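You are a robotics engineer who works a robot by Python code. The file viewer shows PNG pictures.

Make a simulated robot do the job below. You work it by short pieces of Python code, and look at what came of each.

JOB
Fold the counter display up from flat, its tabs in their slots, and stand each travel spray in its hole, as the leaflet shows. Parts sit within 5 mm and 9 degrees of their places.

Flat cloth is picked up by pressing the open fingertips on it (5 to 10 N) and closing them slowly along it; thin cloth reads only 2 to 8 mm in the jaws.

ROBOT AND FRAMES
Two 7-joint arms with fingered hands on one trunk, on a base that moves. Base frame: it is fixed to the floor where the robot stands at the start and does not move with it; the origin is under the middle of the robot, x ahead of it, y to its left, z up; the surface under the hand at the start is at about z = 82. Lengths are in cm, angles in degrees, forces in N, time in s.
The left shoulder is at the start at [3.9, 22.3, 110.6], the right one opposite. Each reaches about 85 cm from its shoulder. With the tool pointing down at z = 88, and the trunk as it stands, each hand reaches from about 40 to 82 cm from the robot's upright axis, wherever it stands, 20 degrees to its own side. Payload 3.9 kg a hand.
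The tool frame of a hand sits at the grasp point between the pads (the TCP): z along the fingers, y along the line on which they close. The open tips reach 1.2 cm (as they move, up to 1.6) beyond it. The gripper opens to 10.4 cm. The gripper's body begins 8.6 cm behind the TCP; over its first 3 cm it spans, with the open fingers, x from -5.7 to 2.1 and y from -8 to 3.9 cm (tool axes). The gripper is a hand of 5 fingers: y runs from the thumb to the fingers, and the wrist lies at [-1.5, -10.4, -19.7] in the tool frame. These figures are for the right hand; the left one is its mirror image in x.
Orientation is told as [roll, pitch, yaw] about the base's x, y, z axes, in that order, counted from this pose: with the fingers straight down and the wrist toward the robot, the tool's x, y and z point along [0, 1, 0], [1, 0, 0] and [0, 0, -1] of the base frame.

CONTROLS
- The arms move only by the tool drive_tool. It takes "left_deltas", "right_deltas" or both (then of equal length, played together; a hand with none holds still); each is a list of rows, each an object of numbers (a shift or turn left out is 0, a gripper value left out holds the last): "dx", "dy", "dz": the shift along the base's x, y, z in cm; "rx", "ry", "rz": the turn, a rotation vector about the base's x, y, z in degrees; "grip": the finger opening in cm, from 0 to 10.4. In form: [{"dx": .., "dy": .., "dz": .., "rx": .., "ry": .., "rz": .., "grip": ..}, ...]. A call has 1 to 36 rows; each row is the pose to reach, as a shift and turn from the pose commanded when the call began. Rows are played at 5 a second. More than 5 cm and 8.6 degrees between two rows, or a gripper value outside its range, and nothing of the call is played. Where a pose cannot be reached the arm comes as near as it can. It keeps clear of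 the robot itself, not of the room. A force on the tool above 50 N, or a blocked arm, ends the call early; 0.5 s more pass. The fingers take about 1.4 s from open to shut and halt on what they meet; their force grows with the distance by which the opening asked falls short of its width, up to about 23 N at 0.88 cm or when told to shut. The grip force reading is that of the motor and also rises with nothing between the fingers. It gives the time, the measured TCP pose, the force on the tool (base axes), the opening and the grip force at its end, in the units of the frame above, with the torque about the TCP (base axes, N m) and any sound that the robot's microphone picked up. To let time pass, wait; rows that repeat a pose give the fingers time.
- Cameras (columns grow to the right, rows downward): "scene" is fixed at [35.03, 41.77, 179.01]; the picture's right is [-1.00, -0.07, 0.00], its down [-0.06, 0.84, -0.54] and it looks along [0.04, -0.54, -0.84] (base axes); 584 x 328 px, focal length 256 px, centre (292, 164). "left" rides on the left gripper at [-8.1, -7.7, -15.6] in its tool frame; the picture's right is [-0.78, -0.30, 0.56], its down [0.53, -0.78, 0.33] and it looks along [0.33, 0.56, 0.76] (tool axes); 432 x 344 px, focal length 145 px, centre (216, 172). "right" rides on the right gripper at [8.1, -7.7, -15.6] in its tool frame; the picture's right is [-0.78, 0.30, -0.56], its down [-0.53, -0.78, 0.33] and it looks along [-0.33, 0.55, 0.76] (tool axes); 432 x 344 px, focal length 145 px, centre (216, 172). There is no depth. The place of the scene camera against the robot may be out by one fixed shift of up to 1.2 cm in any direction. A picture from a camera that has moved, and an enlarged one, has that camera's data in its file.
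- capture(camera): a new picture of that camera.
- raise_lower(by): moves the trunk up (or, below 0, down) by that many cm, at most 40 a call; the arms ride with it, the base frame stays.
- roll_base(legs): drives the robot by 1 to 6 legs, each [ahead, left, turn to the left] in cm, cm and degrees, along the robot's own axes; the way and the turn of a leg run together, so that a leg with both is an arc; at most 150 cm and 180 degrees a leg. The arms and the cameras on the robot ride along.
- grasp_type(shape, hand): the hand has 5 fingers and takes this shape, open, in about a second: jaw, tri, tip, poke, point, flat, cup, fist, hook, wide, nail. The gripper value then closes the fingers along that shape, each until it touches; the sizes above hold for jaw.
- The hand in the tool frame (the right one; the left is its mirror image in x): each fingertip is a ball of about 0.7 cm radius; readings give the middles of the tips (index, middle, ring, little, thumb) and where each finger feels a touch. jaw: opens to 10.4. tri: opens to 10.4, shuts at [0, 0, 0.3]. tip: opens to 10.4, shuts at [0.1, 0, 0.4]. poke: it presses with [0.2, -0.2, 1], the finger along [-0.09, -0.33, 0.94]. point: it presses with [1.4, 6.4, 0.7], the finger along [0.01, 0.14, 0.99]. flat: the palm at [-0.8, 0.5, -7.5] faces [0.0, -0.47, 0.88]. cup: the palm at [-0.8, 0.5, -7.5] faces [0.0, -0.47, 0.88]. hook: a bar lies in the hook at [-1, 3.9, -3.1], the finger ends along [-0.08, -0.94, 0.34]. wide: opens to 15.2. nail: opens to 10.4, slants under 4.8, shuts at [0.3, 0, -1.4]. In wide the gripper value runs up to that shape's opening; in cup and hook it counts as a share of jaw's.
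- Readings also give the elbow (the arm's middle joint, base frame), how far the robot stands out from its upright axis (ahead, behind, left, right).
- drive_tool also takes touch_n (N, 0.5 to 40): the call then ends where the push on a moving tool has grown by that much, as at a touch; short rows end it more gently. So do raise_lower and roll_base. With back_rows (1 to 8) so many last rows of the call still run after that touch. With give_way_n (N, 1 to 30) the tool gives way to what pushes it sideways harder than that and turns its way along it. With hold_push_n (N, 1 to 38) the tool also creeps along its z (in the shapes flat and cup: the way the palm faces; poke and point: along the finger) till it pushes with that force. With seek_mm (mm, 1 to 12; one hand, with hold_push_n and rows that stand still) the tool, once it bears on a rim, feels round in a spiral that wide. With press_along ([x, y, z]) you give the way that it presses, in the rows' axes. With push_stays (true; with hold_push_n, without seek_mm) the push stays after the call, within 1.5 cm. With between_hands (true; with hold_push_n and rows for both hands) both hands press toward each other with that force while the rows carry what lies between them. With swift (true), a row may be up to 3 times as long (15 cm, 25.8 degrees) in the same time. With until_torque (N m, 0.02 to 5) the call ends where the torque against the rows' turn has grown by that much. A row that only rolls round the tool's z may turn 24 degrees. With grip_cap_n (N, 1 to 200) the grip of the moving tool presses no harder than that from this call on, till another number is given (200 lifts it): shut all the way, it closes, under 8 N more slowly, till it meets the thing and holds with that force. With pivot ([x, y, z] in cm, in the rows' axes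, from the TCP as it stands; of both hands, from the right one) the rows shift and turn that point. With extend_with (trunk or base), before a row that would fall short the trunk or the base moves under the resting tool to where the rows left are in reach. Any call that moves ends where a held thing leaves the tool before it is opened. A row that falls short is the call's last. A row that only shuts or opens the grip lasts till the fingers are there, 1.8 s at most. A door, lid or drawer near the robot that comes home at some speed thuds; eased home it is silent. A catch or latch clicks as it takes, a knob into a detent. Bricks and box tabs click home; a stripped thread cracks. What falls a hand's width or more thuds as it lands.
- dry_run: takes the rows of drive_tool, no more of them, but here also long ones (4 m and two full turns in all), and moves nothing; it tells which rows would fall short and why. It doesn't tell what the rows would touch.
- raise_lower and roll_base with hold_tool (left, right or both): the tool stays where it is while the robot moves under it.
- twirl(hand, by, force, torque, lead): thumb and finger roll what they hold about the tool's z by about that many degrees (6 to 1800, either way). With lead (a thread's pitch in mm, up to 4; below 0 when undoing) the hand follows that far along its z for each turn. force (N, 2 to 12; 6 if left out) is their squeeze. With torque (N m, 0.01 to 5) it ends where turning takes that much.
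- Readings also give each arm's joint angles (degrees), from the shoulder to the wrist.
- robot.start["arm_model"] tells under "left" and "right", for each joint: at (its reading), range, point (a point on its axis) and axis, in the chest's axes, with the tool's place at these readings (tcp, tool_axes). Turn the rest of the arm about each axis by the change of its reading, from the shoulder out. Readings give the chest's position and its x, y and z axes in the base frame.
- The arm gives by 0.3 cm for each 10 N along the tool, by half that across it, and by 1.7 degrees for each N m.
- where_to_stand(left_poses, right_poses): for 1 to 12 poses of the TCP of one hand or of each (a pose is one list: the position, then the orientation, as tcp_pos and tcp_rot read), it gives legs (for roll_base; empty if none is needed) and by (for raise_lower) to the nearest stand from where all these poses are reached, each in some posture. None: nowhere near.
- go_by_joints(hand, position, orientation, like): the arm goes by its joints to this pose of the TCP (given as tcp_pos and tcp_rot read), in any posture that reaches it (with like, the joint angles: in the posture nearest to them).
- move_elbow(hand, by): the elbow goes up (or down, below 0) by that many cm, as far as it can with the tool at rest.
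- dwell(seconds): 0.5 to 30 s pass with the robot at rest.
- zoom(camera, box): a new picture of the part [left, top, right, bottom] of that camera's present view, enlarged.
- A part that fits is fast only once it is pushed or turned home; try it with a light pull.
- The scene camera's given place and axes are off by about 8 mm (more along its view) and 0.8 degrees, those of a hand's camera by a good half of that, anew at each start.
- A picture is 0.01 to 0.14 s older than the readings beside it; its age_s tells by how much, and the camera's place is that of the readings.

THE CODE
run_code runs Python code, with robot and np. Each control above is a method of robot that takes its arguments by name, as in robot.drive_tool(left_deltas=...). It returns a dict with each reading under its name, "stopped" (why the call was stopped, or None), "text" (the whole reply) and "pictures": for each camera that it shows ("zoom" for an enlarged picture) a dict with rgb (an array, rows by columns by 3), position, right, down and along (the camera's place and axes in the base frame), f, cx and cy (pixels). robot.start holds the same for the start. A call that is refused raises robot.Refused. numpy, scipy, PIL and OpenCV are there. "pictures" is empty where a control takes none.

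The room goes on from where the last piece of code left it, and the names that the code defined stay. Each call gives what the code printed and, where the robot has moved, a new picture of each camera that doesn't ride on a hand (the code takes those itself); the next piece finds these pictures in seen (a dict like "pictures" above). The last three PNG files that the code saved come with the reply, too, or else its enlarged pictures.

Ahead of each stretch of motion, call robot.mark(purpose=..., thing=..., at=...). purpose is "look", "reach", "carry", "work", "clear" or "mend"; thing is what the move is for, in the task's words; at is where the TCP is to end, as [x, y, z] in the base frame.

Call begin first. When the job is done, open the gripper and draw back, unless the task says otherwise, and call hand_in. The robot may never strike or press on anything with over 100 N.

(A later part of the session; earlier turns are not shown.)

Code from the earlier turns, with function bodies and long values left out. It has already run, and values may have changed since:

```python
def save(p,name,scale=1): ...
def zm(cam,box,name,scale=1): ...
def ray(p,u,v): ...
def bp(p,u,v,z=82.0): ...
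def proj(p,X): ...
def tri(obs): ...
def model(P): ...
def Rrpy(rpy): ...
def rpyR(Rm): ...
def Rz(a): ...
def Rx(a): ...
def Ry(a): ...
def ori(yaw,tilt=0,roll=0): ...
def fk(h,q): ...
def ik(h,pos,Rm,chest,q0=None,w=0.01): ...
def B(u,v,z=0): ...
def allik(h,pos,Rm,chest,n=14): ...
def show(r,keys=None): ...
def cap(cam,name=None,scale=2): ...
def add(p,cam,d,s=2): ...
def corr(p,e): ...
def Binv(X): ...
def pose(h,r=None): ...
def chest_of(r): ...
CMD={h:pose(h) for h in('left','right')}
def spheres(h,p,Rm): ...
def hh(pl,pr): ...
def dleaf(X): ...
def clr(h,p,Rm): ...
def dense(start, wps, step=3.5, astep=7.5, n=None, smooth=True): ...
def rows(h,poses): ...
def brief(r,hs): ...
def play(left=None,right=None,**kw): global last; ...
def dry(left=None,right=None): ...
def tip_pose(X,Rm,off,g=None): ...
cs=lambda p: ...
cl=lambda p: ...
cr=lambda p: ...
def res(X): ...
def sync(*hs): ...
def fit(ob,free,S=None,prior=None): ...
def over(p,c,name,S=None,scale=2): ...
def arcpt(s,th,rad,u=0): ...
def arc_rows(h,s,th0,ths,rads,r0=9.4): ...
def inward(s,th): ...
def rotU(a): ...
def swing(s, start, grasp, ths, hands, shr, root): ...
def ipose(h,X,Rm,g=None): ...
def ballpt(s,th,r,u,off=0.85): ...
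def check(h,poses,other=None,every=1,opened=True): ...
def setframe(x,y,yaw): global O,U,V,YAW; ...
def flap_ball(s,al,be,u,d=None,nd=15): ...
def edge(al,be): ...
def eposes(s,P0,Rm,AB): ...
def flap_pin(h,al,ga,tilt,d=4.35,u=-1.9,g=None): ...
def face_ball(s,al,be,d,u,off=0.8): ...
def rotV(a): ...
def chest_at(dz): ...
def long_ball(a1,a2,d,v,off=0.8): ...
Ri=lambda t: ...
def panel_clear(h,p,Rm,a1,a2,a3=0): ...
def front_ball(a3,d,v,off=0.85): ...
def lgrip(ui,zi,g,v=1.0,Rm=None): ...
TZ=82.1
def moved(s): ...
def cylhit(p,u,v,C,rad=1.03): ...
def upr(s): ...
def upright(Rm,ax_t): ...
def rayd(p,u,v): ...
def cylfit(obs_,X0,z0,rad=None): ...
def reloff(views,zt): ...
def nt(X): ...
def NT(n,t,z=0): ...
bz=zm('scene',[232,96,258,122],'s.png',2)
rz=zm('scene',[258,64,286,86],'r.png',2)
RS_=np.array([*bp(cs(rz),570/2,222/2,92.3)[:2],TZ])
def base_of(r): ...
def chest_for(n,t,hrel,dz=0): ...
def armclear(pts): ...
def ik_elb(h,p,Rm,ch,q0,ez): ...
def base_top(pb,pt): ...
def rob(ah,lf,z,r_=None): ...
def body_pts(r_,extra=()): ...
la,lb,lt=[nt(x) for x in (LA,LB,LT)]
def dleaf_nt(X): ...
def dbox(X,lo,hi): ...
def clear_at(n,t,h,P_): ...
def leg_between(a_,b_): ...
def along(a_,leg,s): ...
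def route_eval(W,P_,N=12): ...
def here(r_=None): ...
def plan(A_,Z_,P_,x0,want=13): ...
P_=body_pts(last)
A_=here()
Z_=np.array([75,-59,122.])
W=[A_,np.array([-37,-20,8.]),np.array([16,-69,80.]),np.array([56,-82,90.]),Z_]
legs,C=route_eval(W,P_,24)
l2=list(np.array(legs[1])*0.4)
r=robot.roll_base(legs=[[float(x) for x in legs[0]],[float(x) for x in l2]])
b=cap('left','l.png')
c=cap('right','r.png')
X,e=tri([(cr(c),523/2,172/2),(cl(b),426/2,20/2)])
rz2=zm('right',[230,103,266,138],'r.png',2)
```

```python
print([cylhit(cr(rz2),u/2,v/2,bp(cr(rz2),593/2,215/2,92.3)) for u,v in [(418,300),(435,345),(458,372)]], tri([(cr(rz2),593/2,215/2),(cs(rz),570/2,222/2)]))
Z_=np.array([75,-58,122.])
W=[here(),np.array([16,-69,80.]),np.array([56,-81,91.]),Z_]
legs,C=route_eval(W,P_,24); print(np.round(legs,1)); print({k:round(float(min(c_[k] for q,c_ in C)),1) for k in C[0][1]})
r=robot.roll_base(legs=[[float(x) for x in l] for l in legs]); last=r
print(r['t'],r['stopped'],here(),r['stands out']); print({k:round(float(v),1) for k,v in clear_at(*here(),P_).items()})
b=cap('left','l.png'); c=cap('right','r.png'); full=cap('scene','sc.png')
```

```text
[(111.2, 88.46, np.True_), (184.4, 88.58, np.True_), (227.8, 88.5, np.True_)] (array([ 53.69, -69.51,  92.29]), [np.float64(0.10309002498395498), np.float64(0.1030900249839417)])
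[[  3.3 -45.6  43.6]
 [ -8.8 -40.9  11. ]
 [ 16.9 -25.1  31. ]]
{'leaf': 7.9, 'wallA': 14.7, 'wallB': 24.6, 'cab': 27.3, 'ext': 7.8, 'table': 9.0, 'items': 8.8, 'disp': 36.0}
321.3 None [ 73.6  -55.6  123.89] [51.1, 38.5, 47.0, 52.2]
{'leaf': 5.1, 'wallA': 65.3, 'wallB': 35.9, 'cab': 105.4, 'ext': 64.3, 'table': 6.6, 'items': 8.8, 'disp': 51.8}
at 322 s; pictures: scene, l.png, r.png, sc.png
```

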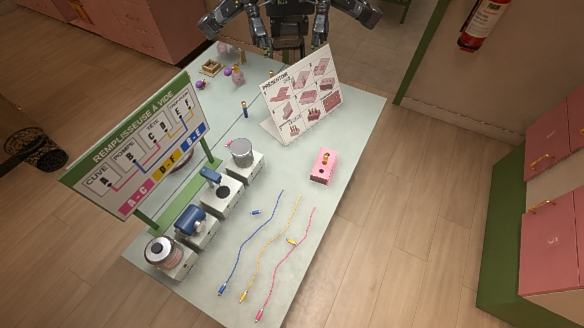

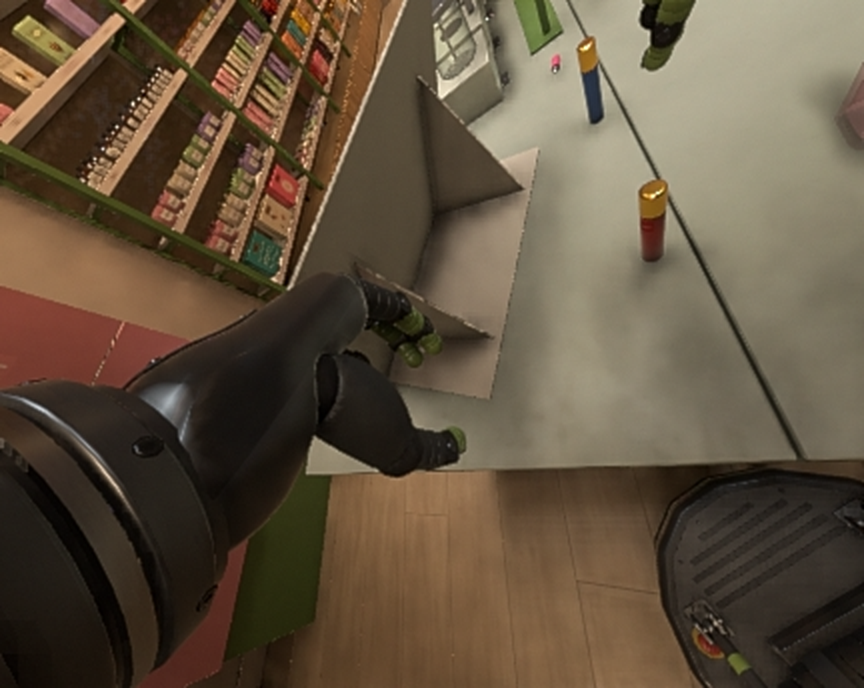

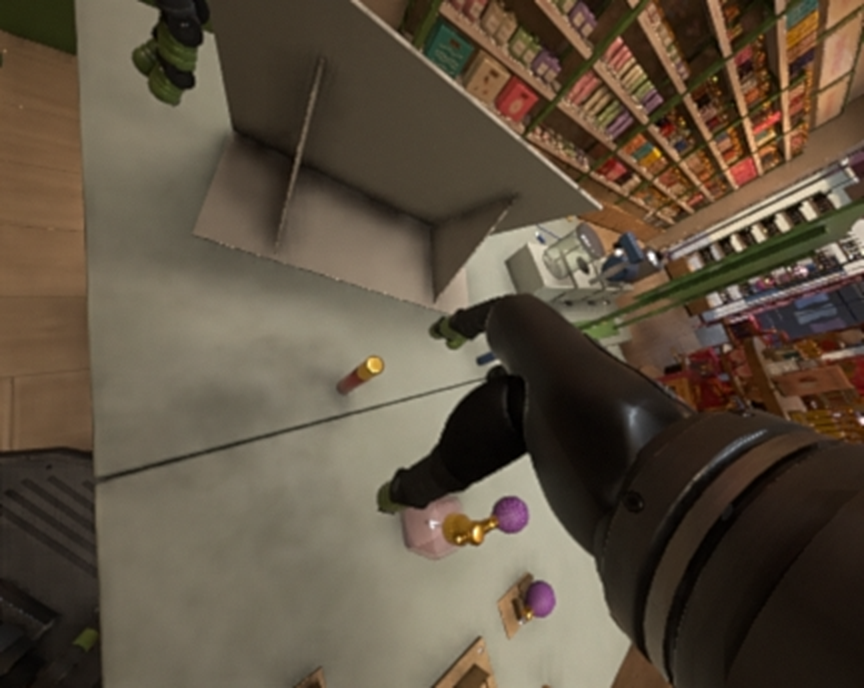

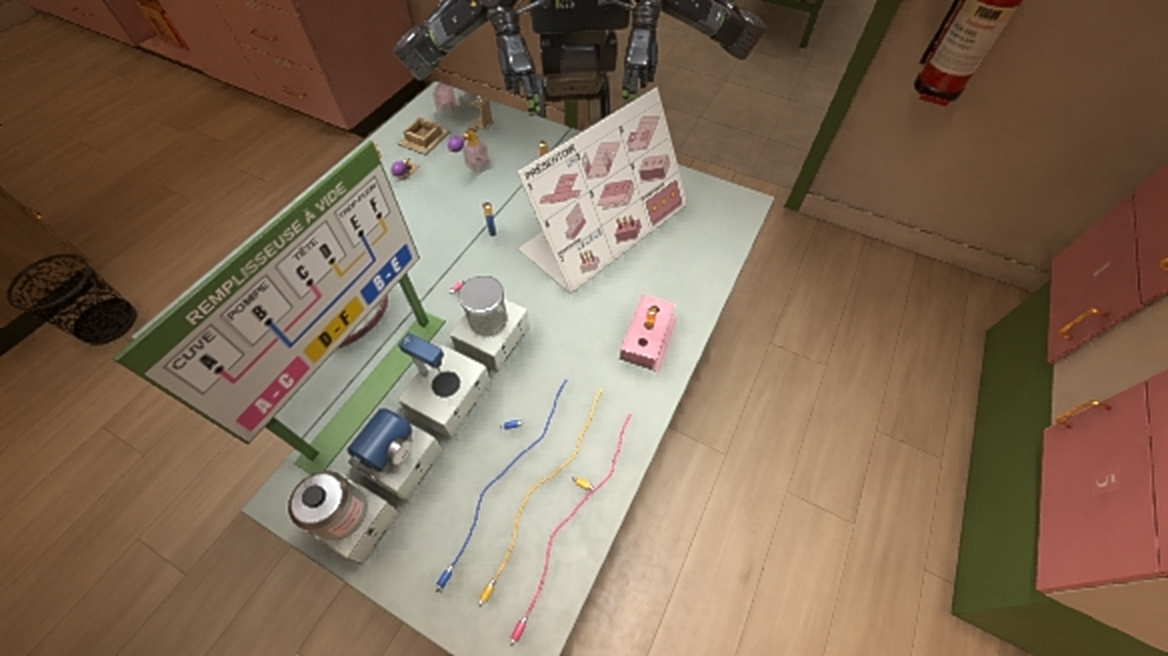

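```python
rl=zm('left',[302,84,350,136],'l2.png',2); rr_=zm('right',[160,168,200,204],'r.png',2); bl=zm('left',[270,14,322,66],'s.png',2)
ch=chest_of(last)
for yw in (20,30,40,55):
    Rm=ori(yw,0); p=RS_+np.array([0,0,9.15])
    for ez in (100,108):
        q,e,pts=ik_elb('left',p,Rm,ch,np.array(last['left_joint angles']),ez)
        print('  ',yw,'e',round(e,2),q.round(0),'elbow',nt(pts[3]),'arm-leaf',armclear(pts),clr('left',p,Rm)[1],hh((p,Rm),pose('right')))
print(nt(pose('left')[0]),nt(pose('right')[0]),nt(last['left_elbow']),nt(last['right_elbow']),last['left_tcp_rot'],last['right_tcp_rot'])
```

```text
20 e 0.0 [ 64.  -2. -53.  76.  62. -79. -20.] elbow [ 39.6 -39.9 100. ] arm-leaf 13.0 9.0 (np.float64(1.9), 5, 0)
   20 e 0.0 [ 80.   6. -78.  76.  83. -60. -14.] elbow [ 34.7 -39.5 108. ] arm-leaf 10.7 9.0 (np.float64(1.9), 5, 0)
   30 e 0.0 [ 64.   0. -56.  81.  56. -77.  -6.] elbow [ 38.7 -40.3 100. ] arm-leaf 13.7 10.8 (np.float64(1.9), 5, 0)
   30 e 0.0 [ 80.   7. -80.  81.  74. -60.   2.] elbow [ 34.2 -39.9 108. ] arm-leaf 11.6 10.8 (np.float64(1.9), 5, 0)
   40 e 0.0 [ 64.   1. -59.  85.  50. -77.   7.] elbow [ 38.4 -40.5 100. ] arm-leaf 14.6 12.9 (np.float64(1.8), 5, 0)
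   40 e 0.0 [ 80.   7. -80.  85.  66. -61.  18.] elbow [ 34.1 -39.9 108. ] arm-leaf 12.4 12.9 (np.float64(1.8), 5, 0)
   55 e 0.0 [ 64.   0. -62.  88.  40. -80.  26.] elbow [ 38.7 -40.4 100. ] arm-leaf 16.2 15.9 (np.float64(1.0), 11, 10)
   55 e 0.0 [ 80.   6. -82.  88.  54. -67.  39.] elbow [ 34.7 -39.6 108. ] arm-leaf 13.6 15.9 (np.float64(1.0), 11, 10)
[ 42.5 -24.3 102. ] [ 64.3  -9.5 102.2] [ 24.6 -52.7 107.5] [ 97.1 -10.  104.1] [0.3, -0.2, 85.5] [0.1, -0.3, 115.3]
at 324 s; pictures: l2.png, r.png, s.png
```

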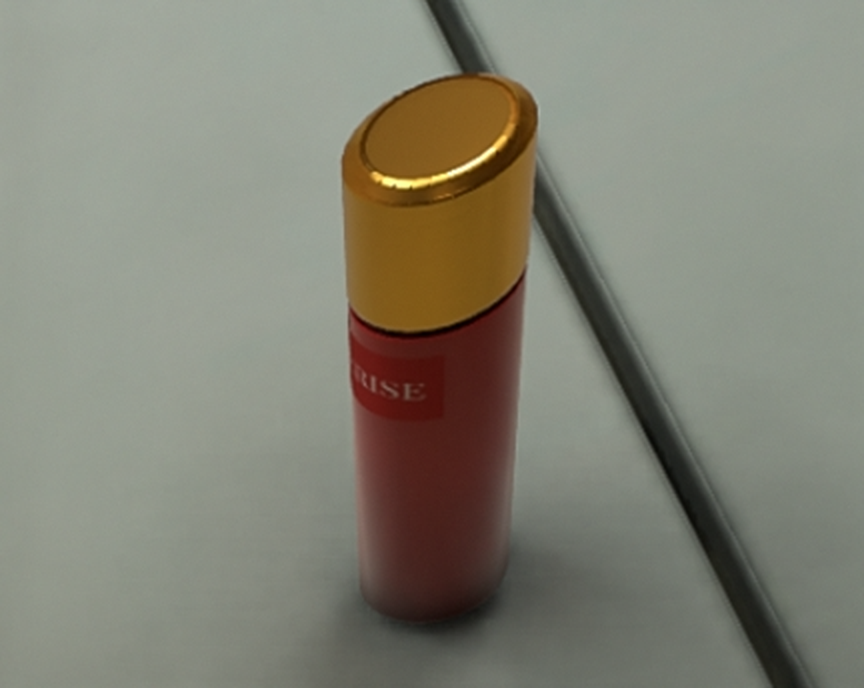

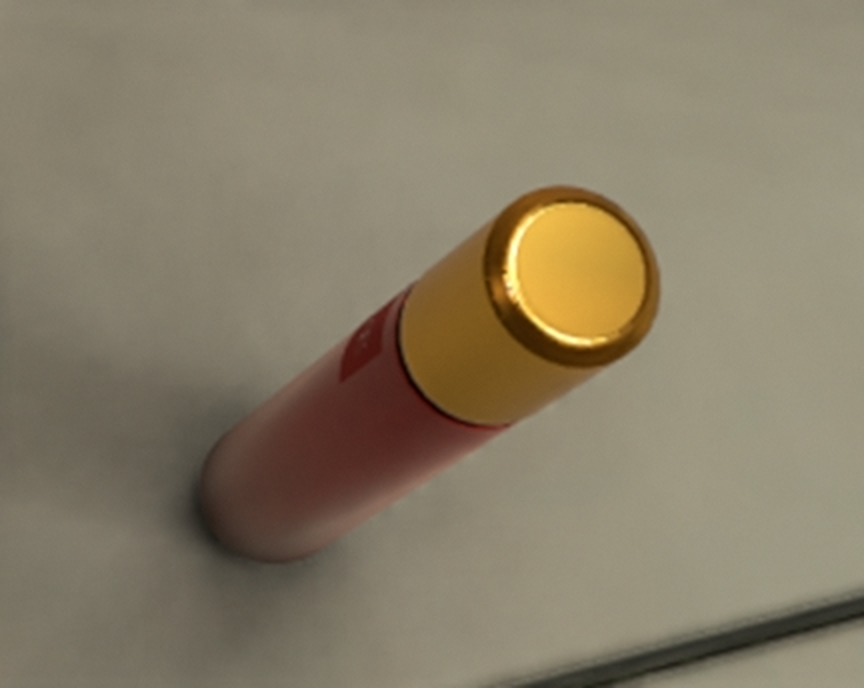

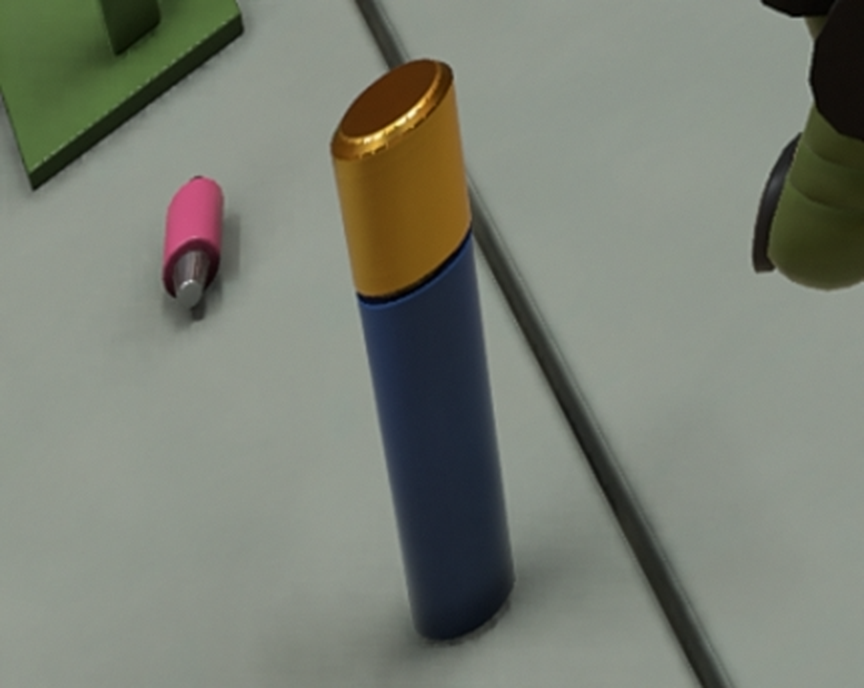

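```python
Tb=tri([(cl(bl),392/2,99/2),(cs(bz),546/2,157/2)]); print('blue',Tb,bp(cl(bl),392/2,99/2,92.28),bp(cl(bl),463/2,598/2,82.3))
Tr=tri([(cl(rl),440/2,127/2),(cr(rr_),580/2,270/2),(cs(rz),570/2,222/2)]); print('red',Tr,bp(cl(rl),440/2,127/2,92.28),bp(cr(rr_),580/2,270/2,92.28))
print([cylhit(cl(rl),u/2,v/2,bp(cl(rl),440/2,127/2,92.28)) for u,v in [(426,392),(443,390)]])
BS=np.array([Tb[0][0],Tb[0][1],TZ]); RS_=np.array([Tr[0][0],Tr[0][1],TZ])
sync('left','right')
RB=ori(100,0); gB=BS+np.array([0,0,9.15])
st=(*CMD['right'],10.4)
p2=dense(st,[(gB+Rz(100)@np.array([-5,-0.5,7.5]),ori(102),None),(gB+np.array([0,0,4.0]),RB,None)],step=3.6)
n=len(p2); gs=np.interp(range(n),[0,n-1],[9.5,5.4]); p2=[(a_,b_,float(g)) for (a_,b_,_),g in zip(p2,gs)]
q=np.array(last['right_joint angles'])
AT=NT(78,0,90)
for p,Rm,g in p2[::2]+[(gB,RB,0)]:
    for ez in (100,):
        q,e,pts=ik_elb('right',p,Rm,ch,q,ez)
        dat=min(np.linalg.norm(pts[i]+(pts[i+1]-pts[i])*s-x) for i in range(2,6) for s in np.linspace(0,1,8) for x in (NT(78,-2.6,92),NT(77.7,4.2,93)))
        print(nt(p),'e',round(e,2),q.round(0),'elbow',nt(pts[3]),'arm-leaf',armclear(pts),clr('right',p,Rm)[1],'atom',round(dat,1))
dry(right=p2+[(gB,RB,4.4)])
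```

```text
blue (array([ 64.37, -46.36,  92.37]), [np.float64(0.13809724962395423), np.float64(0.13809724962394734)]) [ 64.65 -46.13  92.28] [ 64.66 -46.06  82.3 ]
red (array([ 53.88, -69.5 ,  92.48]), [np.float64(0.1200028918701957), np.float64(0.07864523066201237), np.float64(0.16924834244087364)]) [ 54.14 -69.28  92.28] [ 53.95 -69.43  92.28]
[(224.2, 88.29, np.True_), (235.0, 88.27, np.True_)]
[ 64.1  -7.9 102. ] e 0.0 [  55.   37.  -27.  125.   51. -109.   36.] elbow [ 94.1 -11.6 100. ] arm-leaf 33.8 21.4 atom 19.0
[ 63.6  -1.6 101. ] e 0.0 [  55.   37.  -26.  114.   47. -104.   29.] elbow [ 93.9 -11.6 100. ] arm-leaf 31.0 19.0 atom 17.9
[ 63.1   5.4 100. ] e 0.0 [ 57.  33. -24. 100.  41. -99.  21.] elbow [ 91.8 -11.4 100. ] arm-leaf 28.0 16.4 atom 16.1
[62.5 12.3 99. ] e 0.0 [ 59.  25. -16.  83.  30. -95.  10.] elbow [ 87.3 -11.6 100. ] arm-leaf 24.9 13.9 atom 13.6
[60.  17.  96.1] e 0.0 [ 62.   7.   4.  66.   5. -89.  -7.] elbow [ 78.2 -14.1 100.1] arm-leaf 20.4 11.6 atom 12.6
[59.2 18.  91.2] e 0.0 [ 63.  -4.  25.  61. -13. -80. -19.] elbow [ 73.2 -17.2 100. ] arm-leaf 19.1 10.9 atom 14.1
every row is in reach
right fingertips at the last pose, as now bent (base frame): [[62.3, -40.9, 90.9], [64.0, -40.5, 90.8], [66.7, -46.7, 96.7], [67.8, -46.6, 97.4], [65.2, -52.3, 91.1]]
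at 326 s; pictures: scene
```

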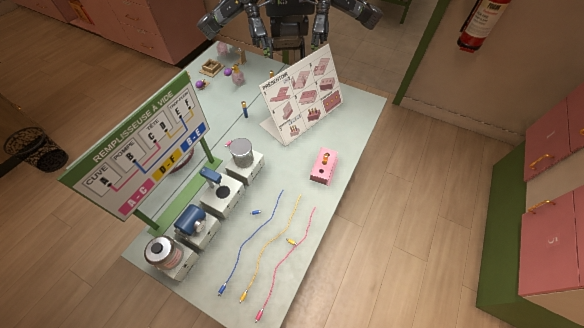

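```python
robot.mark(purpose='reach',thing='blue travel spray',at=list(map(float,gB)))
r=play(right=p2); print(nt(last['right_elbow']),r['right_fingertips'])
br=zm('right',[160,145,250,225],'r.png',2); bl=zm('left',[262,0,332,66],'l2.png',2); a=zm('scene',[225,80,275,125],'s.png',2)
```

```text
t 328.8 stopped None
right tcp [ 64.11 -46.45  95.11] B [ 41.09 -15.4   12.86] rot [0.1, 0.1, 100.0] F [-0.8, 0.1, -0.4] w 5.37 gf 0.0 q [71.9, 29.6, -43.1, 61.9, 43.5, -74.8, 17.9]
   index [0.86 3.51 0.33] [ 38.74 -12.65  12.53] thumb [ 0.   -3.38  0.21] [ 42.61 -18.41  12.66]
   right joints allow a turn about the tool's z of [80.0, -50.0]
[ 87.8  -9.4 106. ] [[0.86, 3.51, 0.33], [-0.92, 3.36, 0.4], [-2.47, -0.66, -5.59], [-3.57, -0.84, -6.32], [0.0, -3.38, 0.21]]
at 329 s; pictures: scene, r.png, l2.png, s.png
```

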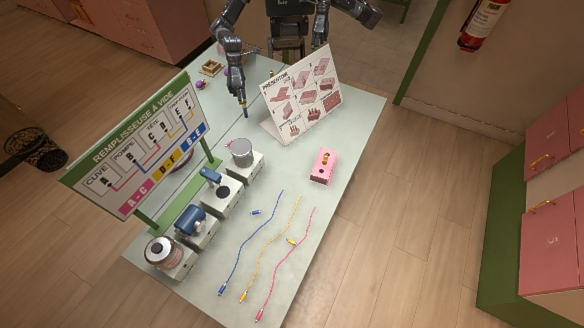

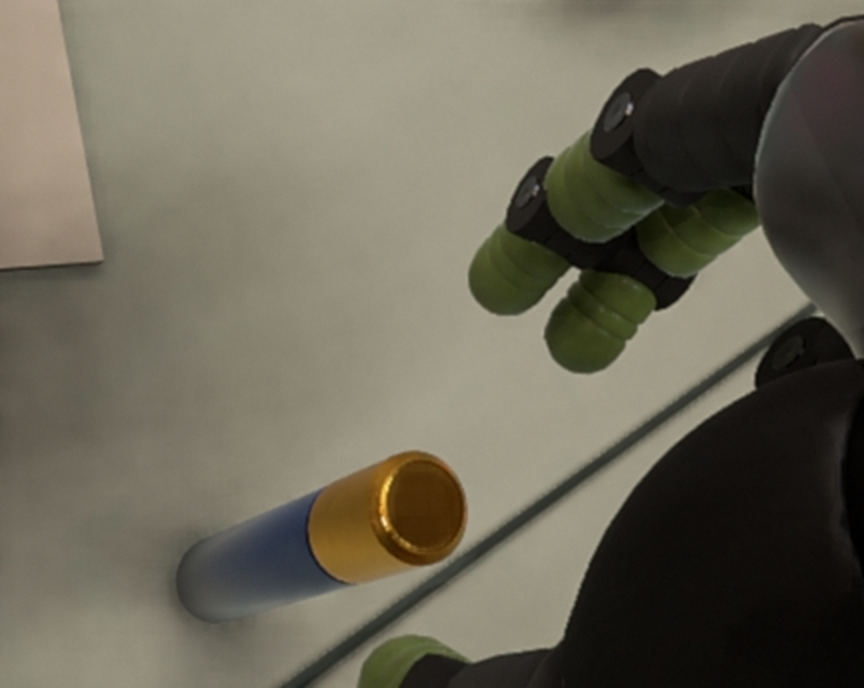

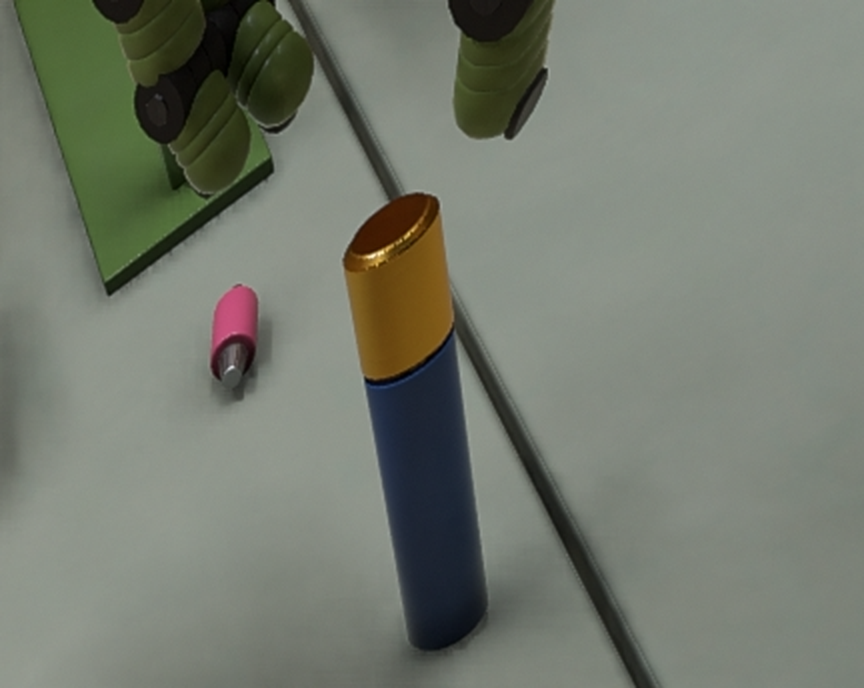

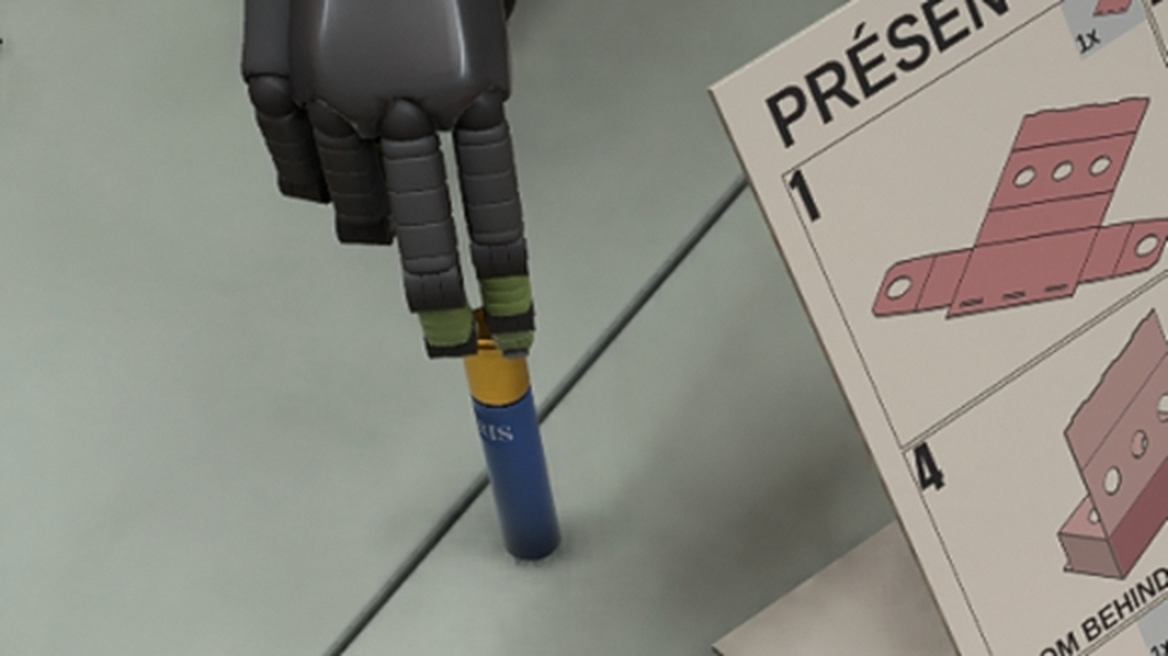

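```python
p,Rm=pose('right')
X1=bp(cr(br),424/2,507/2,92.3); X2=bp(cr(br),216/2,577/2,82.35); X3=tri([(cr(br),424/2,507/2),(cl(bl),391/2,226/2)])
print(X1,X2,X3,Rm.T@(X1-p),Rm.T@(X2-p))
for t_ in last['right_fingertips'][:2]+last['right_fingertips'][4:]:
    X=p+Rm@np.array(t_); print(np.round(proj(cr(br),X)*2),np.round(proj(cl(bl),X)*2),np.round(proj(cs(a),X)*2))
BS=np.array([*((X1+X2)/2)[:2],TZ])
err=p-CMD['right'][0]; print('err',err)
gB=BS+np.array([0,0,9.15])-RB@np.array([0.0,0.12,0])-err*np.array([0.7,0.7,1])
p2=[(gB+np.array([0,0,d]),RB,g) for d,g in ((3.0,5.0),(1.8,4.6),(0.8,4.2),(0.2,3.8),(0,3.4))]
r=play(right=p2); p,Rm=pose('right'); print('axis in tool',Rm.T@(BS+np.array([0,0,8.7])-p),r['right_fingertips'])
br=zm('right',[160,145,250,225],'r.png',2); bl=zm('left',[262,0,332,66],'l2.png',2); a=zm('scene',[225,80,275,125],'s.png',2)
```

```text
[ 64.46 -46.14  92.3 ] [ 64.37 -46.05  82.35] (array([ 64.52, -46.19,  92.32]), [np.float64(0.07644047612560699), np.float64(0.07644047612557994)]) [-0.4   0.25  2.81] [-0.34  0.37 12.76]
[501. 275.] [214. 168.] [509. 340.]
[576. 336.] [277. 101.] [452. 342.]
[404. 692.] [489. 103.] [482. 187.]
err [-0.26 -0.09 -0.14]
t 330.4 stopped None
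right tcp [ 64.34 -46.23  91.45] B [ 41.25 -15.12   9.2 ] rot [0.1, 0.0, 100.0] F [-1.0, 0.1, 0.3] w 3.66 gf 0.6 q [68.5, 29.3, -43.1, 60.5, 42.5, -70.4, 17.5]
   index [0.76 2.46 0.41] [ 39.46 -13.26   8.79] thumb [ 0.08 -2.37  0.33] [ 42.24 -17.27   8.87]
   right joints allow a turn about the tool's z of [70.0, -50.0]
axis in tool [-0.09  0.12  0.65] [[0.76, 2.46, 0.41], [-0.94, 2.54, 0.38], [-2.47, -0.66, -5.59], [-3.7, -0.78, -6.19], [0.08, -2.37, 0.33]]
at 330 s; pictures: scene, r.png, l2.png, s.png
```

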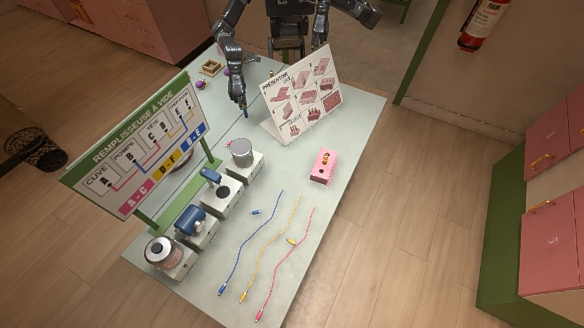

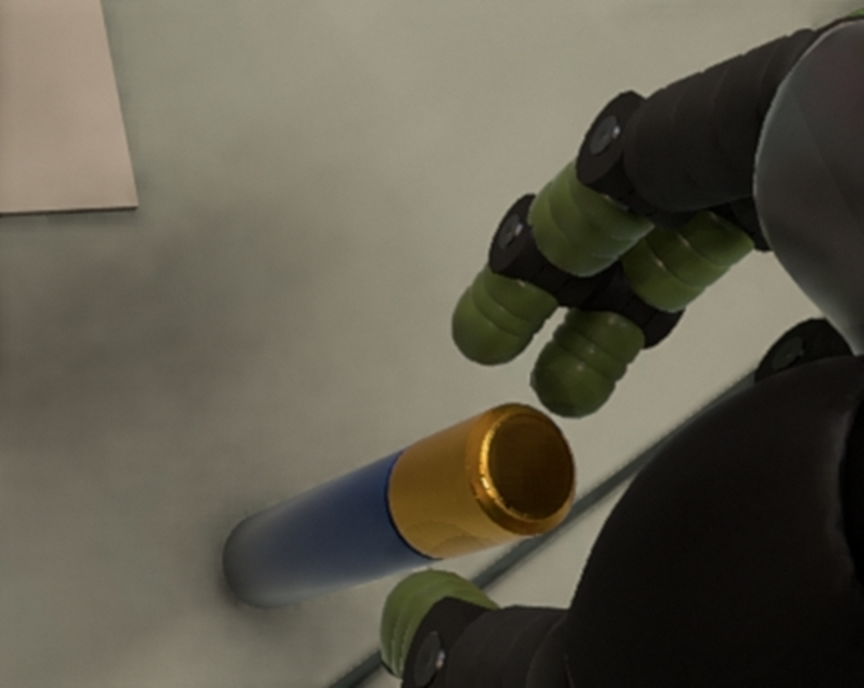

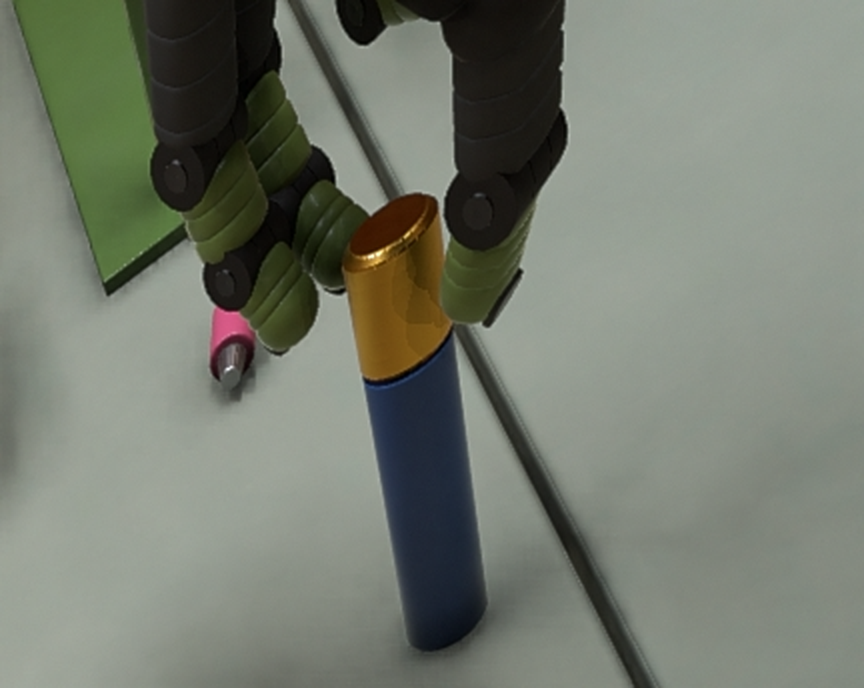

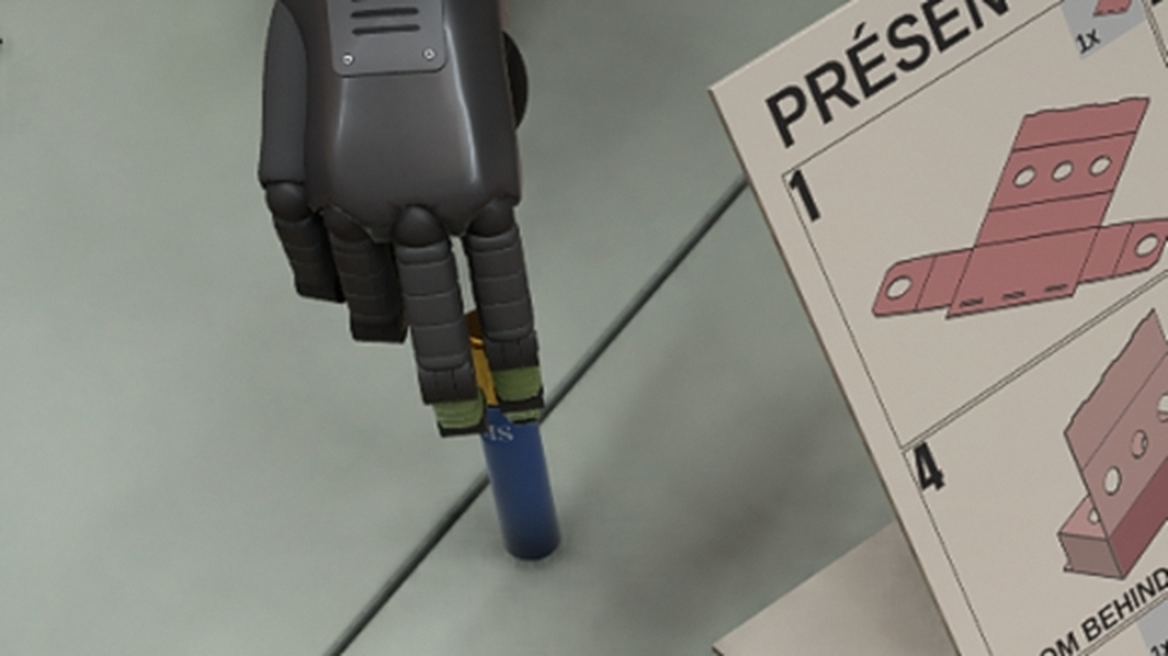

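```python
X1=bp(cr(br),528/2,466/2,92.3); X3=tri([(cr(br),528/2,466/2),(cl(bl),391/2,226/2)]); print(Rm.T@(X1-p),Rm.T@(X3[0]-p),X3[1])
for t_ in last['right_fingertips'][:2]+last['right_fingertips'][4:]:
    X=p+Rm@np.array(t_); print(np.round(proj(cr(br),X)*2),np.round(proj(cl(bl),X)*2),np.round(proj(cs(a),X)*2))
print(np.round(proj(cs(a),X1)*2))
```

```text
[-0.01  0.03 -0.85] [-0.08 -0.07 -0.9 ] [np.float64(0.11693923419292798), np.float64(0.116939234192929)]
[492. 330.] [287. 322.] [516. 408.]
[573. 377.] [336. 260.] [463. 413.]
[430. 625.] [470. 293.] [494. 302.]
[486. 327.]
at 330 s; pictures: none, as the robot has not moved
```

```python
r=play(right=[(gB-np.array([0,0,0.1]),RB,g) for g in (2.8,2.2,1.7,1.2,1.2,1.2)],grip_cap_n=6); print(r['right_fingertips'])
br=zm('right',[160,145,250,225],'r.png',2); bl=zm('left',[262,0,332,66],'l2.png',2); a=zm('scene',[225,80,275,125],'s.png',2)
```

```text
t 332.9 stopped None
right tcp [ 64.37 -46.23  91.35] B [ 41.28 -15.11   9.1 ] rot [0.1, 0.0, 100.0] F [-0.4, 0.4, 0.2] w 1.83 gf 6.2 q [68.4, 29.3, -43.1, 60.4, 42.4, -70.3, 17.4]
   index [0.89 1.58 0.31] [ 39.77 -14.1    8.79] thumb [ 0.21 -1.27  0.24] [ 41.66 -16.34   8.86]
   left_mean force [0.14, -0.33, -0.04]
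   right_mean force [-0.02, -0.05, -0.04]
   right_touch [[0.49, 1.05, 0.28], [-0.49, 1.15, 0.34], None, None, [-0.05, -0.73, 0.3]]
   right joints allow a turn about the tool's z of [70.0, -50.0]
[[0.89, 1.58, 0.31], [-0.89, 1.6, 0.35], [-2.49, -0.52, -6.3], [-3.63, -0.72, -6.9], [0.21, -1.27, 0.24]]
at 333 s; pictures: scene, r.png, l2.png, s.png
```

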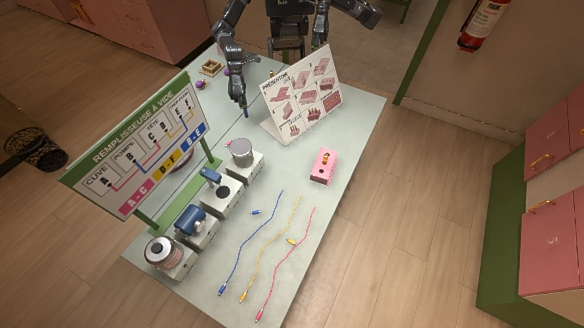

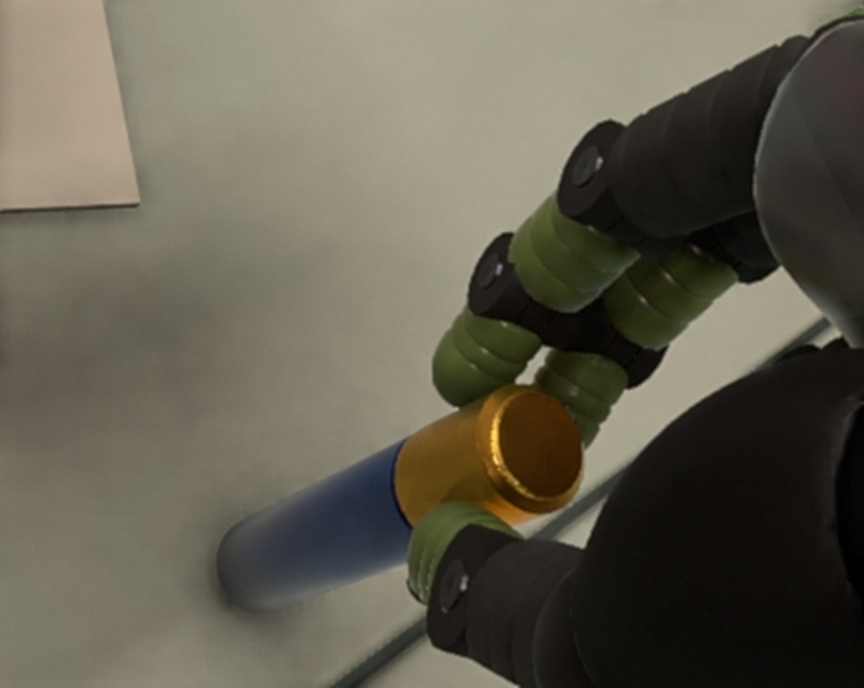

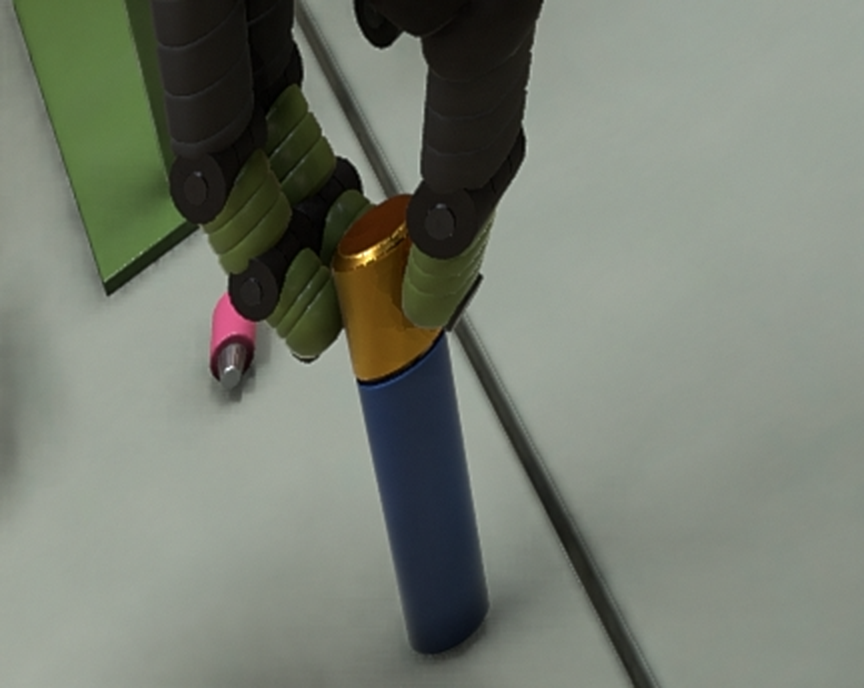

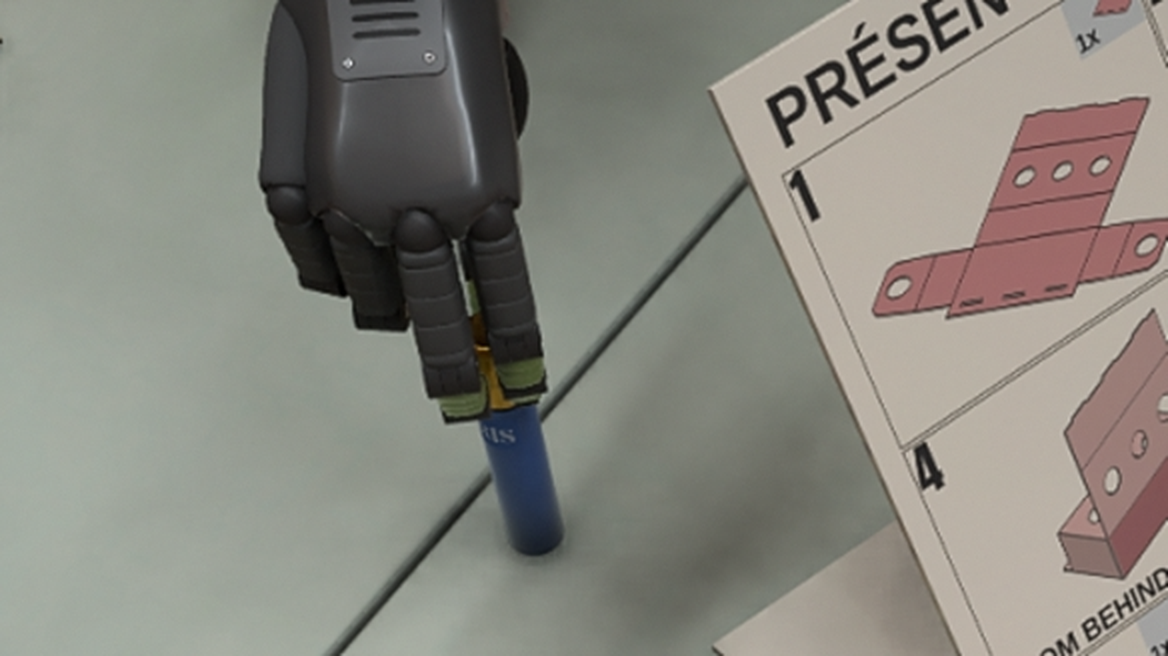

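```python
RRd=ori(36,0); RS_=np.array([54.05,-69.33,TZ]); gR=RS_+np.array([0,0,9.15])
pr,Rr=CMD['right']
holdR=(NT(67.5,7,103),ori(106,0),None)
p1=dense((*CMD['left'],5.0),[(gR+Rz(36)@np.array([-4,1,7.5]),ori(42),5.2),(gR+np.array([0,0,4.0]),RRd,5.2)],step=3.4,astep=6.5)
p2=[(pr+np.array([0,0,d]),Rr,None) for d in (0.7,2.2)]+dense((pr+np.array([0,0,2.2]),Rr,None),[(pr+np.array([0.3,-1,6]),Rr,None),holdR],n=len(p1)-2)
qL=np.array(last['left_joint angles']); qR=np.array(last['right_joint angles'])
def seg_pts(pts): return np.array([pts[i]+(pts[i+1]-pts[i])*s for i in range(2,6) for s in np.linspace(0,1,6)])
for i,(x,y) in enumerate(list(zip(p1,p2))+[((gR,RRd,0),p2[-1])]):
    qL,e1,ptsL=ik_elb('left',x[0],x[1],ch,qL,105); qR,e2,ptsR=ik_elb('right',y[0],y[1],ch,qR,106)
    sR=seg_pts(ptsR); dLR=min(np.linalg.norm(sR-c_,axis=1).min()-rad-6 for c_,rad in spheres('left',x[0],x[1]))
    print(i,nt(x[0]),nt(y[0]),'hh',hh(x[:2],y[:2])[0],'L-hand/R-arm',round(dLR,1),'leaf',armclear(ptsL),clr('left',x[0],x[1])[1],round(e1+e2,2),qL.round(0))
dry(left=p1,right=p2)
```

```text
0 [ 43.4 -23.4 101.8] [59.3 18.3 92. ] hh 25.9 L-hand/R-arm 27.9 leaf 17.8 5.4 0.0 [  71.   30.  -51.  124.   52. -105.   54.]
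1 [ 45.  -21.7 101.4] [59.3 18.3 93.5] hh 23.6 L-hand/R-arm 26.5 leaf 17.1 6.4 0.0 [  71.   27.  -53.  121.   52. -101.   50.]
2 [ 47.  -19.6 100.9] [59.6 18.1 94.7] hh 20.9 L-hand/R-arm 25.3 leaf 16.6 7.6 0.0 [ 72.  24. -55. 117.  53. -97.  45.]
3 [ 48.9 -17.6 100.4] [59.9 17.6 96.9] hh 18.6 L-hand/R-arm 24.0 leaf 16.5 8.6 0.0 [ 72.  21. -56. 113.  54. -93.  39.]
4 [ 50.9 -15.5 100. ] [61.3 15.8 98.2] hh 15.7 L-hand/R-arm 21.4 leaf 16.0 9.6 0.0 [ 73.  18. -57. 108.  55. -90.  33.]
5 [ 52.8 -13.5  99.5] [62.7 13.7 99.3] hh 13.1 L-hand/R-arm 18.5 leaf 14.7 10.7 0.0 [ 73.  14. -58. 102.  56. -86.  27.]
6 [ 54.8 -11.4  99. ] [ 64.2  11.7 100.5] hh 10.5 L-hand/R-arm 15.9 leaf 13.8 11.7 0.0 [ 73.  10. -59.  96.  58. -84.  19.]
7 [56.7 -9.5 98. ] [ 65.6   9.7 101.6] hh 9.3 L-hand/R-arm 14.2 leaf 13.1 12.9 0.0 [ 74.   6. -60.  90.  60. -80.  13.]
8 [58.1 -7.9 96.2] [ 66.8   7.9 102.5] hh 9.6 L-hand/R-arm 13.4 leaf 12.8 13.7 0.0 [ 74.   4. -63.  85.  61. -76.   9.]
9 [58.9 -7.1 95.2] [ 67.5   7.  103. ] hh 10.0 L-hand/R-arm 13.4 leaf 12.7 13.7 0.0 [ 74.   2. -64.  83.  62. -74.   7.]
10 [58.9 -7.1 91.2] [ 67.5   7.  103. ] hh 12.2 L-hand/R-arm 16.0 leaf 12.6 12.1 0.0 [ 74.   5. -72.  82.  63. -66.   8.]
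every row is in reach
left fingertips at the last pose, as now bent (base frame): [[57.2, -68.2, 94.8], [56.2, -66.7, 94.8], [52.1, -67.7, 100.7], [51.3, -66.9, 101.4], [51.4, -71.3, 94.9]]
right fingertips at the last pose, as now bent (base frame): [[66.0, -58.6, 102.7], [67.7, -58.1, 102.6], [69.9, -59.7, 109.3], [70.9, -59.5, 109.9], [67.6, -61.1, 102.8]]
at 333 s; pictures: scene
```

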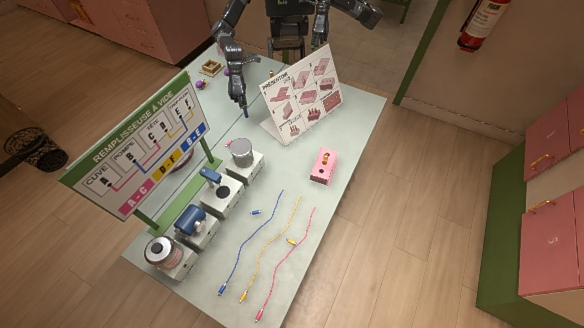

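```python
robot.mark(purpose='reach',thing='red travel spray',at=list(map(float,gR)))
r=play(left=p1,right=p2); print(nt(last['left_elbow']),nt(last['right_elbow']),r['left_fingertips'])
rl=zm('left',[182,145,272,225],'l2.png',2); c=cap('right','r.png'); a=zm('scene',[240,35,310,100],'s.png',2)
```

```text
t 336.1 stopped None
left tcp [ 54.02 -69.52  95.22] B [ 38.09 -40.4   12.97] rot [-0.2, -0.1, 36.0] F [-0.7, -0.1, -0.4] w 5.15 gf 0.0 q [74.6, 3.6, -65.1, 83.4, 62.9, -73.0, 7.3]
   index [-0.91  3.28  0.47] [ 40.8  -38.33  12.51] thumb [-0.03 -3.38  0.38] [ 36.07 -43.11  12.58]
right tcp [ 67.21 -60.05 103.02] B [ 47.98 -27.52  20.77] rot [0.0, 0.2, 105.9] F [-0.8, 0.0, -0.7] w 1.75 gf 5.2 q [65.9, 47.2, -35.5, 99.7, 55.3, -92.7, 26.6]
   index [0.84 1.52 0.42] [ 46.46 -26.7   20.34] thumb [ 0.07 -1.3   0.2 ] [ 48.63 -28.65  20.57]
   right_touch [[0.51, 1.08, 0.3], [-0.51, 1.11, 0.32], None, None, [-0.01, -0.69, 0.21]]
   left joints allow a turn about the tool's z of [70.0, -110.0]
   right joints allow a turn about the tool's z of [150.0, -110.0]
[ 36.3 -39.8 105.7] [ 98.3  -9.8 105.7] [[-0.91, 3.28, 0.47], [0.92, 3.33, 0.48], [2.56, -0.7, -5.49], [3.52, -0.77, -6.28], [-0.03, -3.38, 0.38]]
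at 336 s; pictures: scene, l2.png, r.png, s.png
```

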